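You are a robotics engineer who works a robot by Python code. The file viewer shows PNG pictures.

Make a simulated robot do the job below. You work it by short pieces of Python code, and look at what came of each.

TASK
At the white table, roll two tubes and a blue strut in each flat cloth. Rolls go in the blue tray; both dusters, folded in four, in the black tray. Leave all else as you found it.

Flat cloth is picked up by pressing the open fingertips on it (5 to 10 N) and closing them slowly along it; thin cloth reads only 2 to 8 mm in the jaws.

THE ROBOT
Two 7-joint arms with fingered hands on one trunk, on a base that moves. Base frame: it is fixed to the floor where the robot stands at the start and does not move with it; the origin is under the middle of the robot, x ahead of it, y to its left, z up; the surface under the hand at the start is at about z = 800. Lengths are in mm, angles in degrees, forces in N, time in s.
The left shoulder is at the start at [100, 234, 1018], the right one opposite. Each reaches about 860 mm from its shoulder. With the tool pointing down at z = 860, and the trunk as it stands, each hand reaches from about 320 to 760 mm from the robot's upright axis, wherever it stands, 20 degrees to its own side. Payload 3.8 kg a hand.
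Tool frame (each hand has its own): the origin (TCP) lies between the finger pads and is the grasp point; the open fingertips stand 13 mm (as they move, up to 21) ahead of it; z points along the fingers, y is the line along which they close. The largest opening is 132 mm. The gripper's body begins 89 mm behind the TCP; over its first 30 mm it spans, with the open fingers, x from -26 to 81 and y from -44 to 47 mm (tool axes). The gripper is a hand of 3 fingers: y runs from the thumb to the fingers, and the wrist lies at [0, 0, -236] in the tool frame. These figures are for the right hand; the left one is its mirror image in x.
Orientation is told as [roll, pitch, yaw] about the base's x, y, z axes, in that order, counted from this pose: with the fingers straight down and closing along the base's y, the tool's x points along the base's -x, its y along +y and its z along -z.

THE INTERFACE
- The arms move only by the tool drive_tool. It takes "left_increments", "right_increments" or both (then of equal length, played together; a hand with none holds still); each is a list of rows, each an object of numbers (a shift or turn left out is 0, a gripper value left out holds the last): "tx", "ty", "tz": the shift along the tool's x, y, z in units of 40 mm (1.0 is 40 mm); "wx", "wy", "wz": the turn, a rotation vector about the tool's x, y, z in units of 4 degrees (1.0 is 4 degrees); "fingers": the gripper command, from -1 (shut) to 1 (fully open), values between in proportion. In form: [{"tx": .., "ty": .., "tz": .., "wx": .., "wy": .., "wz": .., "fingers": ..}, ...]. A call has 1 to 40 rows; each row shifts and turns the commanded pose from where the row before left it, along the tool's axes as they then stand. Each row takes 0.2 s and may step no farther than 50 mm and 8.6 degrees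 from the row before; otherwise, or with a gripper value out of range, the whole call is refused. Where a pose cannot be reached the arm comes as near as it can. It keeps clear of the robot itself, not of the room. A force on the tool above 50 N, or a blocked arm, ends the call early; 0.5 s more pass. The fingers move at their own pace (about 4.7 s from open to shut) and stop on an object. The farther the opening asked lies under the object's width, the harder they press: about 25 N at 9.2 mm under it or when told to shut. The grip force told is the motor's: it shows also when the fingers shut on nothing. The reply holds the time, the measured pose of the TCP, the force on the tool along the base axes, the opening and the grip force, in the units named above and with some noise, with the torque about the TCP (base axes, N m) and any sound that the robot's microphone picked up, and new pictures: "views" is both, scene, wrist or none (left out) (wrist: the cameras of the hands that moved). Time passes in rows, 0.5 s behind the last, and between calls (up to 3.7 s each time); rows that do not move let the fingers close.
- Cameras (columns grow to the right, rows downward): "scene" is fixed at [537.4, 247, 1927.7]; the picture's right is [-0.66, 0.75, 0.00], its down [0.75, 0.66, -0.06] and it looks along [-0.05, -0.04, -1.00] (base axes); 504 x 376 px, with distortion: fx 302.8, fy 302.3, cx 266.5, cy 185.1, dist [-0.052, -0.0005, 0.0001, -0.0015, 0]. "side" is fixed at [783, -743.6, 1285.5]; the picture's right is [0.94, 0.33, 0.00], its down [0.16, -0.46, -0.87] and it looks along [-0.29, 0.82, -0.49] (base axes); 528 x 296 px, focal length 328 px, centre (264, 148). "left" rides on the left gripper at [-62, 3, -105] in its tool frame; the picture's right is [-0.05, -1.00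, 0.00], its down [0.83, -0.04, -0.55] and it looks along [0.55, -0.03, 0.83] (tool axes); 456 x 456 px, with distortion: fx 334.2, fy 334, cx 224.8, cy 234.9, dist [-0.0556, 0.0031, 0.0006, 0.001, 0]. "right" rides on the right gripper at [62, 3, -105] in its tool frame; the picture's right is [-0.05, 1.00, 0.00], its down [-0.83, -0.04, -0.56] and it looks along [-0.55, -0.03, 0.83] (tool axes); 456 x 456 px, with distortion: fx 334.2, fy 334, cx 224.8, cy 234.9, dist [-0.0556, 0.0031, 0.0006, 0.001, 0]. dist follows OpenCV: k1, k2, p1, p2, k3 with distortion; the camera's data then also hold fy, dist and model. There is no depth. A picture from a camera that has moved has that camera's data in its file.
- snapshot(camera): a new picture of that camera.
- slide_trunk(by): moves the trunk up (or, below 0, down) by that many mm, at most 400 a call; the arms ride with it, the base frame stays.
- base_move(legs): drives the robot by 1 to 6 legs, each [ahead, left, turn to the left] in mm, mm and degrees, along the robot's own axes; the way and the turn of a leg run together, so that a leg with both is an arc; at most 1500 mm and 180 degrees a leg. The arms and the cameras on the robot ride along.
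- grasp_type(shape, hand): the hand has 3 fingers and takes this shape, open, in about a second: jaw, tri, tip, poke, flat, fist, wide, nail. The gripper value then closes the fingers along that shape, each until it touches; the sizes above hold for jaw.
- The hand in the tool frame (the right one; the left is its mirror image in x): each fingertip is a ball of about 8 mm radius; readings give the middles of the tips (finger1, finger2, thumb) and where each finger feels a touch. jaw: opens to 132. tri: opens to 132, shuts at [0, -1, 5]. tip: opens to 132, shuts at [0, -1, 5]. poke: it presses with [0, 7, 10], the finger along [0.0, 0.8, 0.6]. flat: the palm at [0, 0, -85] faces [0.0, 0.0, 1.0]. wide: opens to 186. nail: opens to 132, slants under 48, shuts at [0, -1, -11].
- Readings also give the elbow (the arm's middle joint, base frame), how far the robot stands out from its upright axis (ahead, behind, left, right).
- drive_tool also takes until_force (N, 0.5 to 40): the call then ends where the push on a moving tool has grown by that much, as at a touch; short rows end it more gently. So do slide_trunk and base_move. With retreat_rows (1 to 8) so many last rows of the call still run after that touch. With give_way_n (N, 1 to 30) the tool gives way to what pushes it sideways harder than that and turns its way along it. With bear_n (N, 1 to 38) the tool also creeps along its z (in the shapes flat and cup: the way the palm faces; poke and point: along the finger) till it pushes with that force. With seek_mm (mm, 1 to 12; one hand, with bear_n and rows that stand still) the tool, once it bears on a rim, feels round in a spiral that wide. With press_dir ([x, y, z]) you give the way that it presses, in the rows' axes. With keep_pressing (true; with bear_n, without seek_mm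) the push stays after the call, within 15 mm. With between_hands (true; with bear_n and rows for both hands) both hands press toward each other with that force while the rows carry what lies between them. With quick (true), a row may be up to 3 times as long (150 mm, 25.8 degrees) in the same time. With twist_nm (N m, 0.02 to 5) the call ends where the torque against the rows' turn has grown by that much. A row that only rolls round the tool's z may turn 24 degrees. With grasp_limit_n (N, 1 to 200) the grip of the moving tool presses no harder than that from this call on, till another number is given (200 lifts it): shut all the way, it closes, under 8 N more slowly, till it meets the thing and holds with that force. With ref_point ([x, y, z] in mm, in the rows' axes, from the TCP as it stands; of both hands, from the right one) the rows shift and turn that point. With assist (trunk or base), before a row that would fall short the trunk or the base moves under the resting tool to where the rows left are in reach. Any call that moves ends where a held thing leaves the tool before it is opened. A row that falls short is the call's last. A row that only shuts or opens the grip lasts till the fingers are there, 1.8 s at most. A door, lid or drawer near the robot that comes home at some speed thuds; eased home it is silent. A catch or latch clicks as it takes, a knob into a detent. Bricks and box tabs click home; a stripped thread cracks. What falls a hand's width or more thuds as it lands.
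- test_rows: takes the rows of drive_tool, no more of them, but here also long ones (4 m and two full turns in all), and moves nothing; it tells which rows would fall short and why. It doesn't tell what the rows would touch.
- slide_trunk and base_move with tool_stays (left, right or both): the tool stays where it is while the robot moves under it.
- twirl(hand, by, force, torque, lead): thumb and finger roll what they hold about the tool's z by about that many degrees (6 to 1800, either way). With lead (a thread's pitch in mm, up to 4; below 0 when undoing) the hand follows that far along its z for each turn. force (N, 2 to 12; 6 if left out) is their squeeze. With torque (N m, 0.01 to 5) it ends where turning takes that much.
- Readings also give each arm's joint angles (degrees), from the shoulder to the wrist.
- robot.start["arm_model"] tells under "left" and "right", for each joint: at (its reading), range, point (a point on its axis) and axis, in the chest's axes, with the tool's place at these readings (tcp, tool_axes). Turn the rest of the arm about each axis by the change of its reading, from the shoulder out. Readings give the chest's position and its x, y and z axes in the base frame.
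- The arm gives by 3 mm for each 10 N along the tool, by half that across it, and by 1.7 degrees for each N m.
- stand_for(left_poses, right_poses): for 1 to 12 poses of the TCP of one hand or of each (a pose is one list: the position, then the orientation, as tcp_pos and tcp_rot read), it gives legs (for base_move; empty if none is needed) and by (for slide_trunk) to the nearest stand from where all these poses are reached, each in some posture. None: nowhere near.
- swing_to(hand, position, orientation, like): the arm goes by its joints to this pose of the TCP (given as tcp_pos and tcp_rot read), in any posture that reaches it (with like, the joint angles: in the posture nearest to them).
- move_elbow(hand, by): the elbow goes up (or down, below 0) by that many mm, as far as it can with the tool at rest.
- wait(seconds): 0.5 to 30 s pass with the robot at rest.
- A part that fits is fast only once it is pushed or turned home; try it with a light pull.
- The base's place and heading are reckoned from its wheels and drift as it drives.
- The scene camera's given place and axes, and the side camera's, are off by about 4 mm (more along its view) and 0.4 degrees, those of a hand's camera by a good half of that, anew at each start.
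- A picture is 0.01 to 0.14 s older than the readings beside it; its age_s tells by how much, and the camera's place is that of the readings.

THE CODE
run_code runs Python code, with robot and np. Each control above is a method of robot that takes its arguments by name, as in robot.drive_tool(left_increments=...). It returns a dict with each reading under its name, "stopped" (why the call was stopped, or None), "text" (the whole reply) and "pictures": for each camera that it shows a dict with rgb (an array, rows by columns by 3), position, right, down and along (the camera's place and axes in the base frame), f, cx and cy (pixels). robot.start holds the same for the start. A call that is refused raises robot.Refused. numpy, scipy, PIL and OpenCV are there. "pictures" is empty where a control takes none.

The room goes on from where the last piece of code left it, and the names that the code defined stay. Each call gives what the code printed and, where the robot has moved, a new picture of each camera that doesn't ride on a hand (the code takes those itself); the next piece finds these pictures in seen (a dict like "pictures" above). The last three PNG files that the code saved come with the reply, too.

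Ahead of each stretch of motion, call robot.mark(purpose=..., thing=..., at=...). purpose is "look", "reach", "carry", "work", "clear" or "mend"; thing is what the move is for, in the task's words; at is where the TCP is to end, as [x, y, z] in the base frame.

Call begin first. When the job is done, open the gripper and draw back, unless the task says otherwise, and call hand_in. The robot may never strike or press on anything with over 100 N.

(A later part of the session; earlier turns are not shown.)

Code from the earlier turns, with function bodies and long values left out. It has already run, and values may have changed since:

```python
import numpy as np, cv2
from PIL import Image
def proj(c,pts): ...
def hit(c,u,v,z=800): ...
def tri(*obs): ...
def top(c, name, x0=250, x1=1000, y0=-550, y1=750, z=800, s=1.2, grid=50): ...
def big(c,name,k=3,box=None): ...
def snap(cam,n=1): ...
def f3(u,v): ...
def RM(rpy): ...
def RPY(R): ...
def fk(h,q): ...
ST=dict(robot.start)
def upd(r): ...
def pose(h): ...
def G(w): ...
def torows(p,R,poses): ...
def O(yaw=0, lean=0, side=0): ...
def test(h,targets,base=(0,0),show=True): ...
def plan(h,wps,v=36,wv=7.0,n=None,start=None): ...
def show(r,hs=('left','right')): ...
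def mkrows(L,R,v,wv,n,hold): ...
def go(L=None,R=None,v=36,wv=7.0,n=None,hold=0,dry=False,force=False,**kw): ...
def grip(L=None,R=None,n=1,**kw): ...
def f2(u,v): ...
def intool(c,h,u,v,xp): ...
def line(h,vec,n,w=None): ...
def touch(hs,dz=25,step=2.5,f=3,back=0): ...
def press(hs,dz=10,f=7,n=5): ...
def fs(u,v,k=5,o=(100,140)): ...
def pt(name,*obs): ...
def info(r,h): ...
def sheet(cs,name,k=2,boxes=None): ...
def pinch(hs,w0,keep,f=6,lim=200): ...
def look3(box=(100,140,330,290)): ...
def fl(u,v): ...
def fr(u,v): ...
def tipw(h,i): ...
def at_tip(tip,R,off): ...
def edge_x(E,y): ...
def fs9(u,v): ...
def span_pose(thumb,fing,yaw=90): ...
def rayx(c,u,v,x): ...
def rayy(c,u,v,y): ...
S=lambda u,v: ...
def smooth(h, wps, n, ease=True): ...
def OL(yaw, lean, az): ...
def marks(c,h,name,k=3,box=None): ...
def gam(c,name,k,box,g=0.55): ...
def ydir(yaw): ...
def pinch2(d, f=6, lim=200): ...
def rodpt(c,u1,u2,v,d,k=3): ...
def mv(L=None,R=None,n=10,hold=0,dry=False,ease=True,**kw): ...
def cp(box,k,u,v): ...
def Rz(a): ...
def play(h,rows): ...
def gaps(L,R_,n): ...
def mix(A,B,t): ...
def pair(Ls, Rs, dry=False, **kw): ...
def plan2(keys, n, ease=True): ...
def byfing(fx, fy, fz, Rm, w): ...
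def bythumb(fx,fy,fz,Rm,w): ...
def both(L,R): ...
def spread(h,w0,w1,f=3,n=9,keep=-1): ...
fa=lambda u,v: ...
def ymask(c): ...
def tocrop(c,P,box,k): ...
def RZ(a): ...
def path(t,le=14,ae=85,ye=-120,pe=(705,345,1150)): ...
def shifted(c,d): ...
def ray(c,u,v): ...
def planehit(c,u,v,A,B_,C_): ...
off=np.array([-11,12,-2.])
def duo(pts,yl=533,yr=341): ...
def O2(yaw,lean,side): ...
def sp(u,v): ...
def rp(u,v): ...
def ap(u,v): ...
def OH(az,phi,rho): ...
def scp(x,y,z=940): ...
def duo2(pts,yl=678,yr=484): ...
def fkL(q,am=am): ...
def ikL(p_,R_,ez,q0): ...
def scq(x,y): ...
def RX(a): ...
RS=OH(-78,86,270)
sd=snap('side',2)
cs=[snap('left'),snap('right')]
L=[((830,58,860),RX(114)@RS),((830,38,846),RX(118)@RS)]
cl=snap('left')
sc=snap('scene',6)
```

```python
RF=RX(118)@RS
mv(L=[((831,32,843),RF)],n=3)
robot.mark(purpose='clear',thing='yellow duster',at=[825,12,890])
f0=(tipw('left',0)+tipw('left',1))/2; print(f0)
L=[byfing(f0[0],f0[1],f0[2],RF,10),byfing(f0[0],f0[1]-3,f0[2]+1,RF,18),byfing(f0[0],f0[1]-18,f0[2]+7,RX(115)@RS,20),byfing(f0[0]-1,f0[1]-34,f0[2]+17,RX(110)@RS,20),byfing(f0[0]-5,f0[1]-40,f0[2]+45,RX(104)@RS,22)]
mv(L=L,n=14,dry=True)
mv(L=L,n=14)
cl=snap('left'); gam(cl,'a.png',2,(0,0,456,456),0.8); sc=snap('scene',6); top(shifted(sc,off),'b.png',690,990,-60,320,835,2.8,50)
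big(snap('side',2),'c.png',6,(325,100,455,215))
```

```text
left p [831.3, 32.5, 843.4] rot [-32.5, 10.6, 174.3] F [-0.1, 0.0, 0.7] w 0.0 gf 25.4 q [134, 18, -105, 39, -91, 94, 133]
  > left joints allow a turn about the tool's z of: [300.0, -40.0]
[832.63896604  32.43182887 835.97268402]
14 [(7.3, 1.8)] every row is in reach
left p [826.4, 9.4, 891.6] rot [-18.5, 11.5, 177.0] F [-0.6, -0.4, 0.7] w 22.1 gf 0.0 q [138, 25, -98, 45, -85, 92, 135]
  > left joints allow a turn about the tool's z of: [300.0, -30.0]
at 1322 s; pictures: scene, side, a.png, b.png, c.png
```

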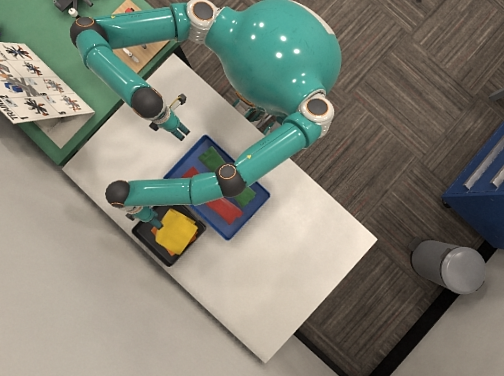

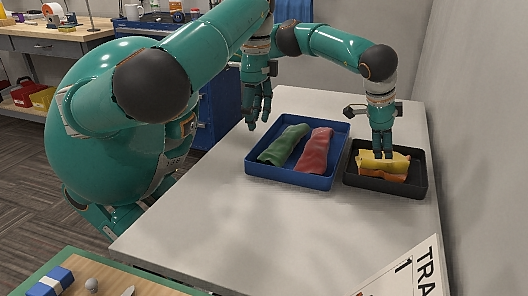

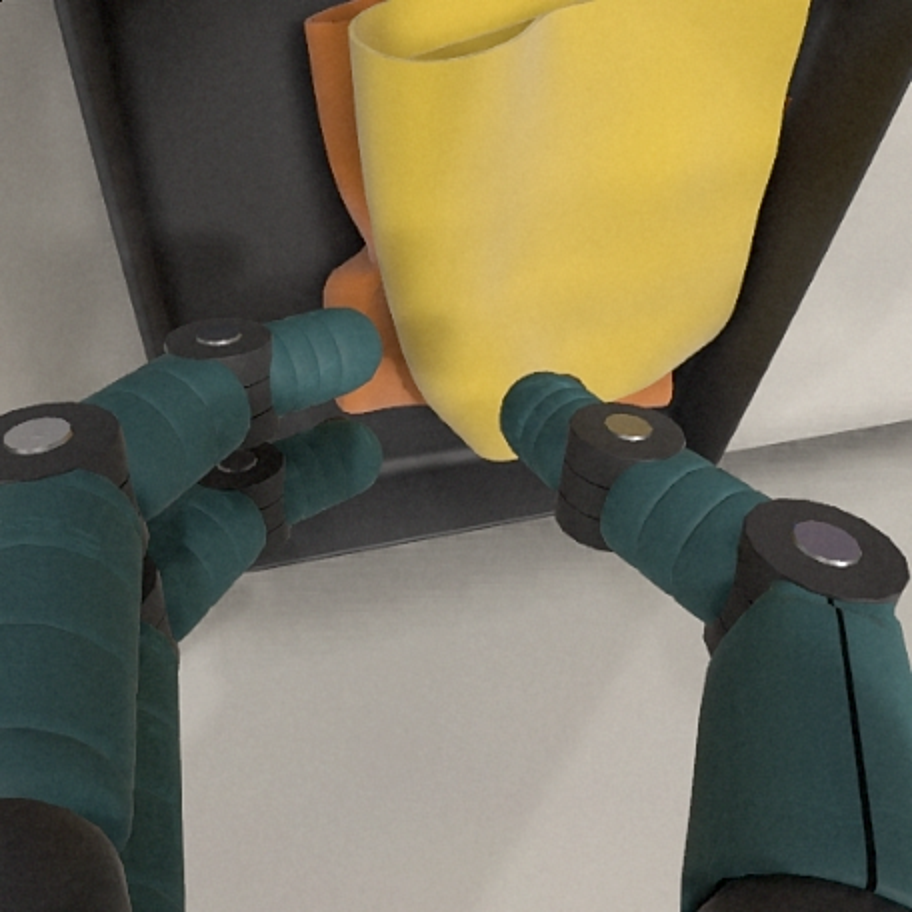

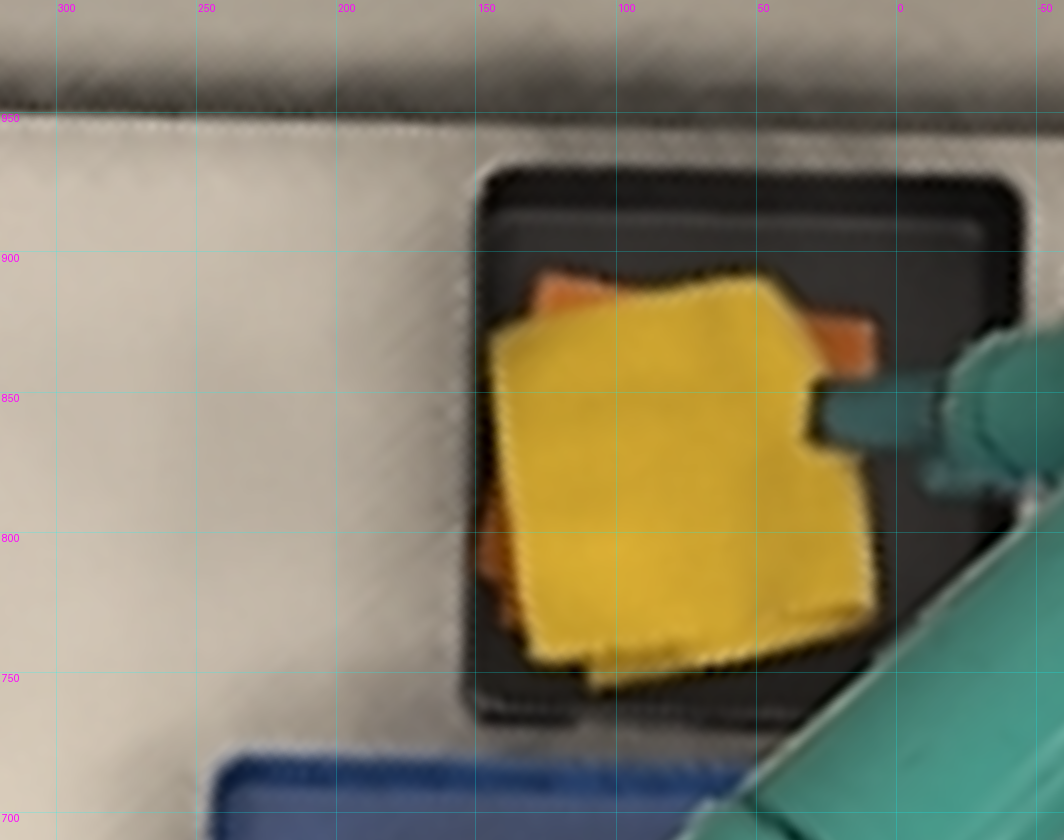

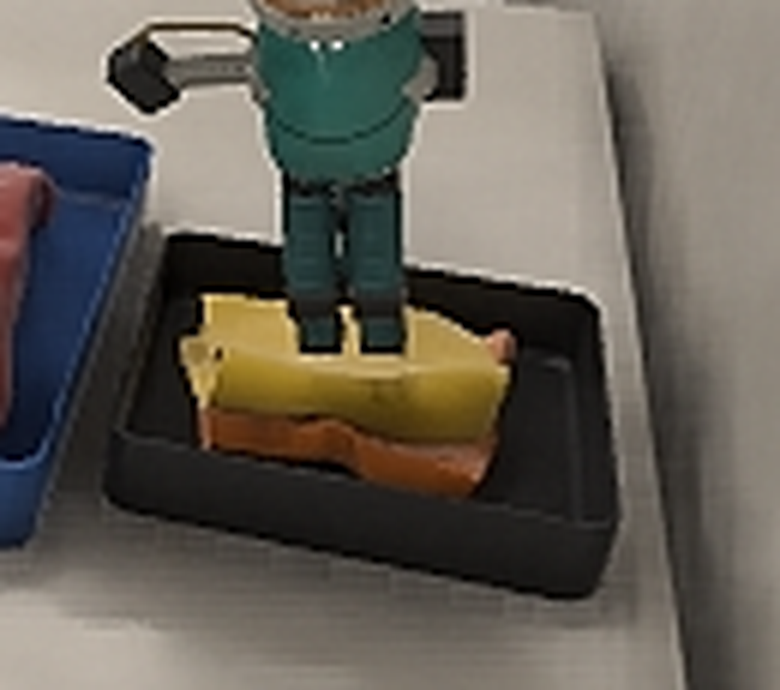

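```python
robot.mark(purpose='clear',thing='yellow duster',at=[600,300,1000])
mv(L=[((800,30,935),RX(97)@RS,30),((745,75,955),RX(86)@RS,45)],n=9)
c1=snap('left'); gam(c1,'a.png',2,(0,0,456,456),0.8)
mv(L=[((680,160,985),RX(86)@RS,60),((600,300,1000),RX(86)@RS,80)],n=12)
c2=snap('left')
sc=snap('scene',8); top(shifted(sc,off),'b.png',470,960,-120,270,830,2.6,50)
big(snap('side',3),'c.png',5,(235,100,445,210))
```

```text
left p [744.9, 76.3, 954.8] rot [0.2, 12.4, -179.1] F [-0.3, -0.5, 1.0] w 44.7 gf 0.0 q [142, 59, -90, 87, -76, 86, 148]
  > left joints allow a turn about the tool's z of: [320.0, -20.0]
left p [600.4, 300.1, 1000.4] rot [0.2, 11.7, -179.2] F [-0.1, -0.5, 1.1] w 78.1 gf 0.1 q [146, 103, -85, 114, -71, 98, 133]
  > left joints allow a turn about the tool's z of: [300.0, -40.0]
at 1327 s; pictures: scene, side, a.png, b.png, c.png
```

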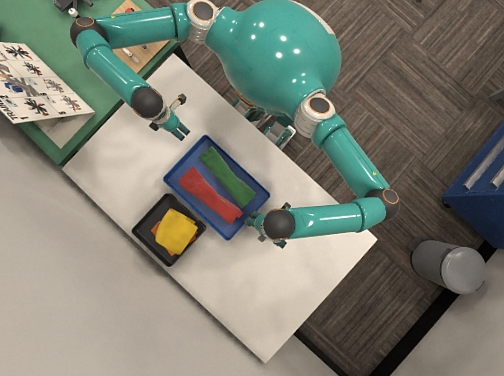

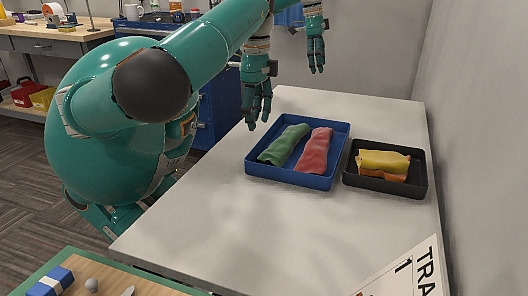

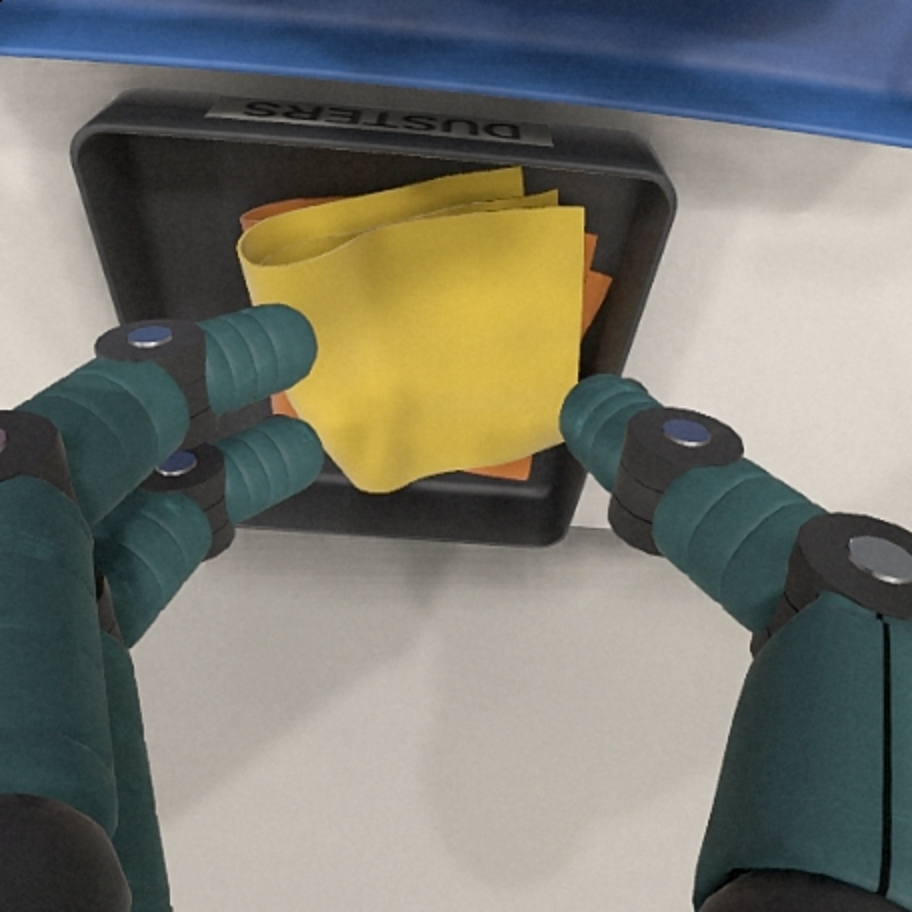

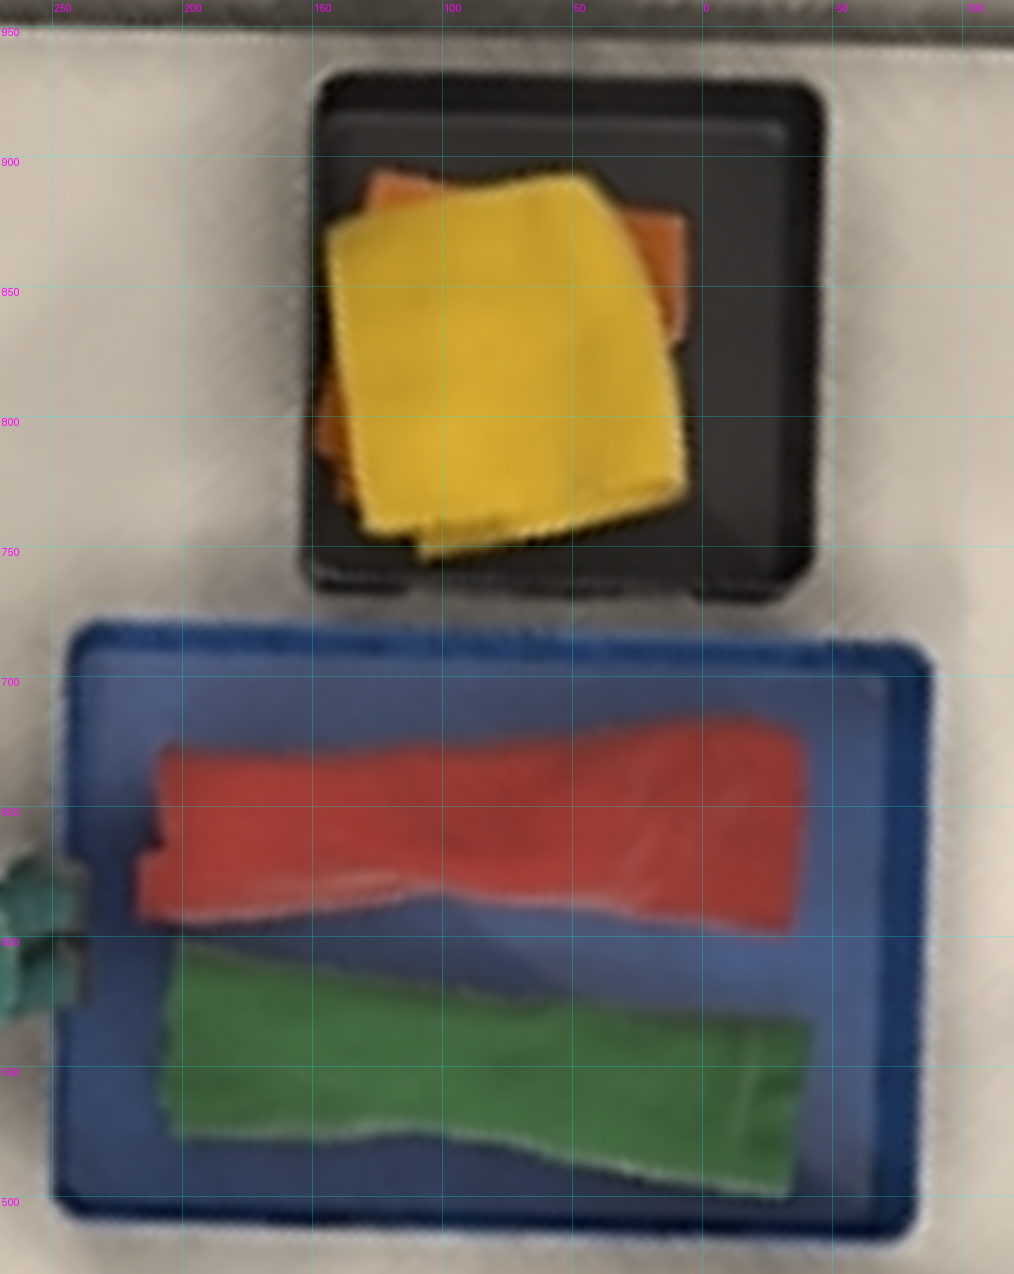

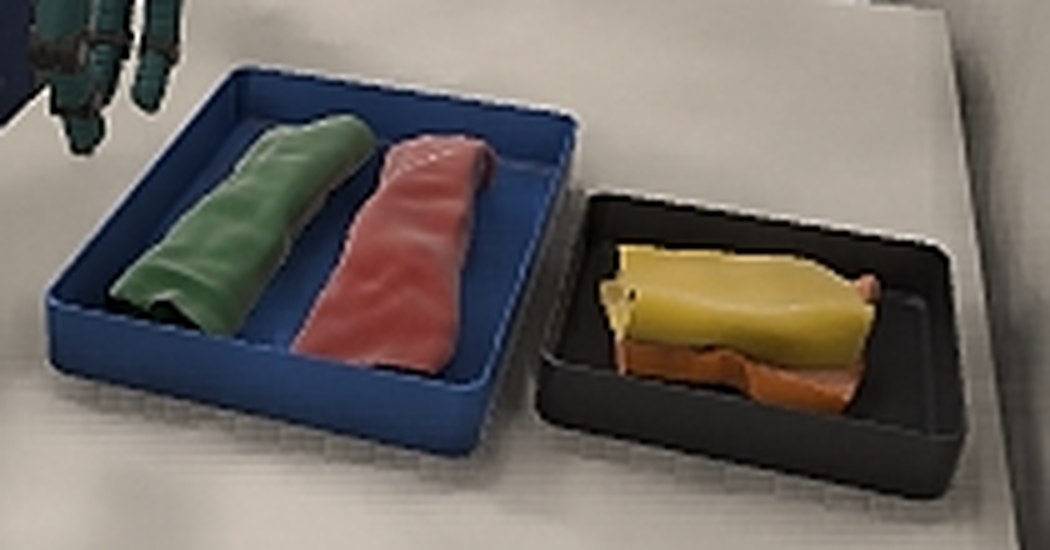

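```python
s0=robot.start['pictures']
sd=snap('side',3)
A=np.hstack([s0['scene']['rgb'],np.asarray(sc['rgb']).astype(np.uint8)]); Image.fromarray(A).resize((1512,564),Image.LANCZOS).save('a.png')
B=np.hstack([s0['side']['rgb'],np.asarray(sd['rgb']).astype(np.uint8)]); Image.fromarray(B).resize((1584,444),Image.LANCZOS).save('b.png')
print(ST['left_width'],ST['right_width'],ST['left_wrist_force'],ST['right_wrist_force'])
```

```text
78.1 31.1 [-0.1, -0.5, 1.1] [0.2, 0.5, -0.2]
at 1327 s; pictures: a.png, b.png
```

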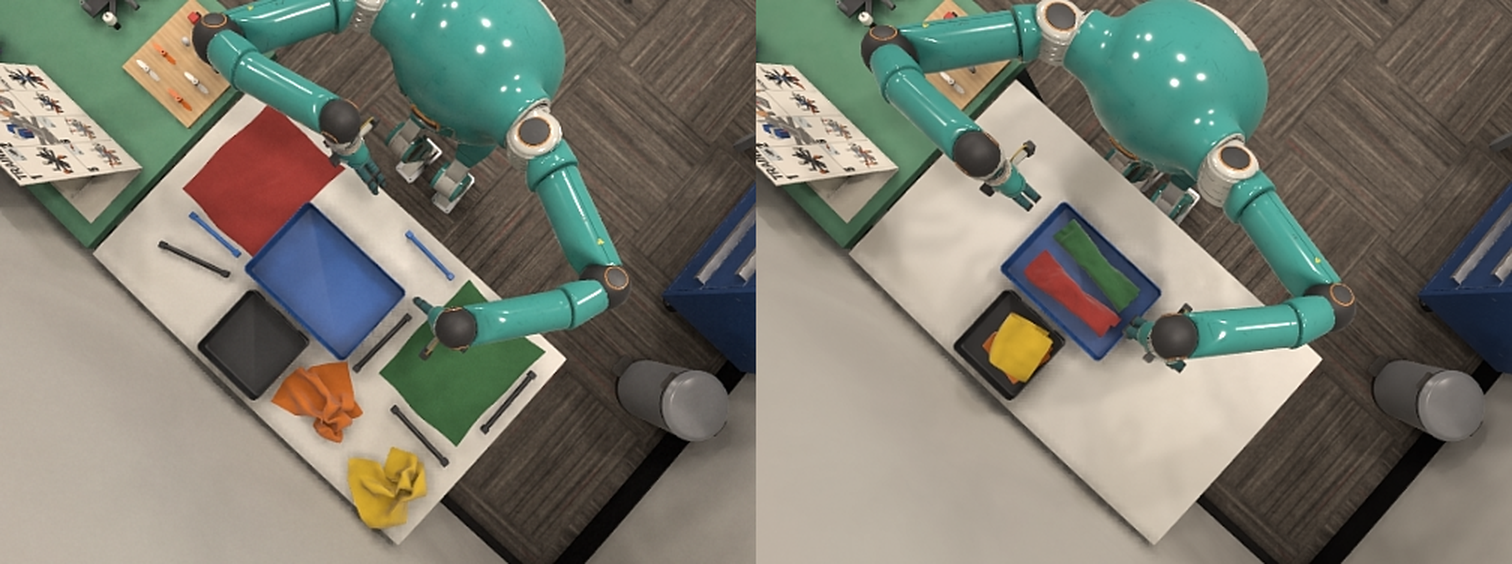

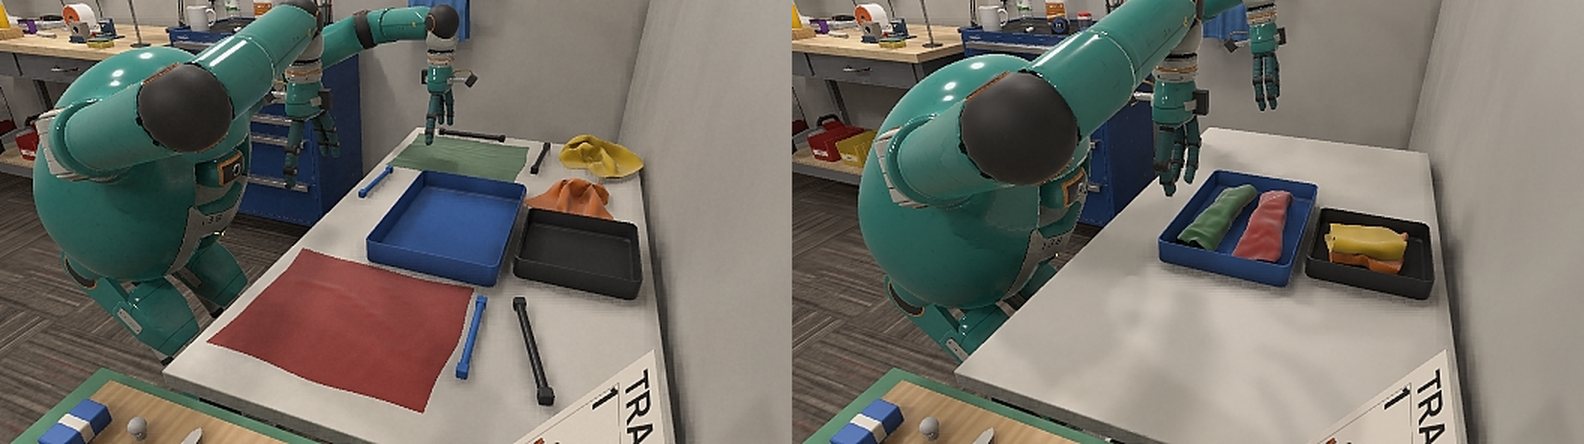

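Request:
hand_in()

```text
Handed in.
```

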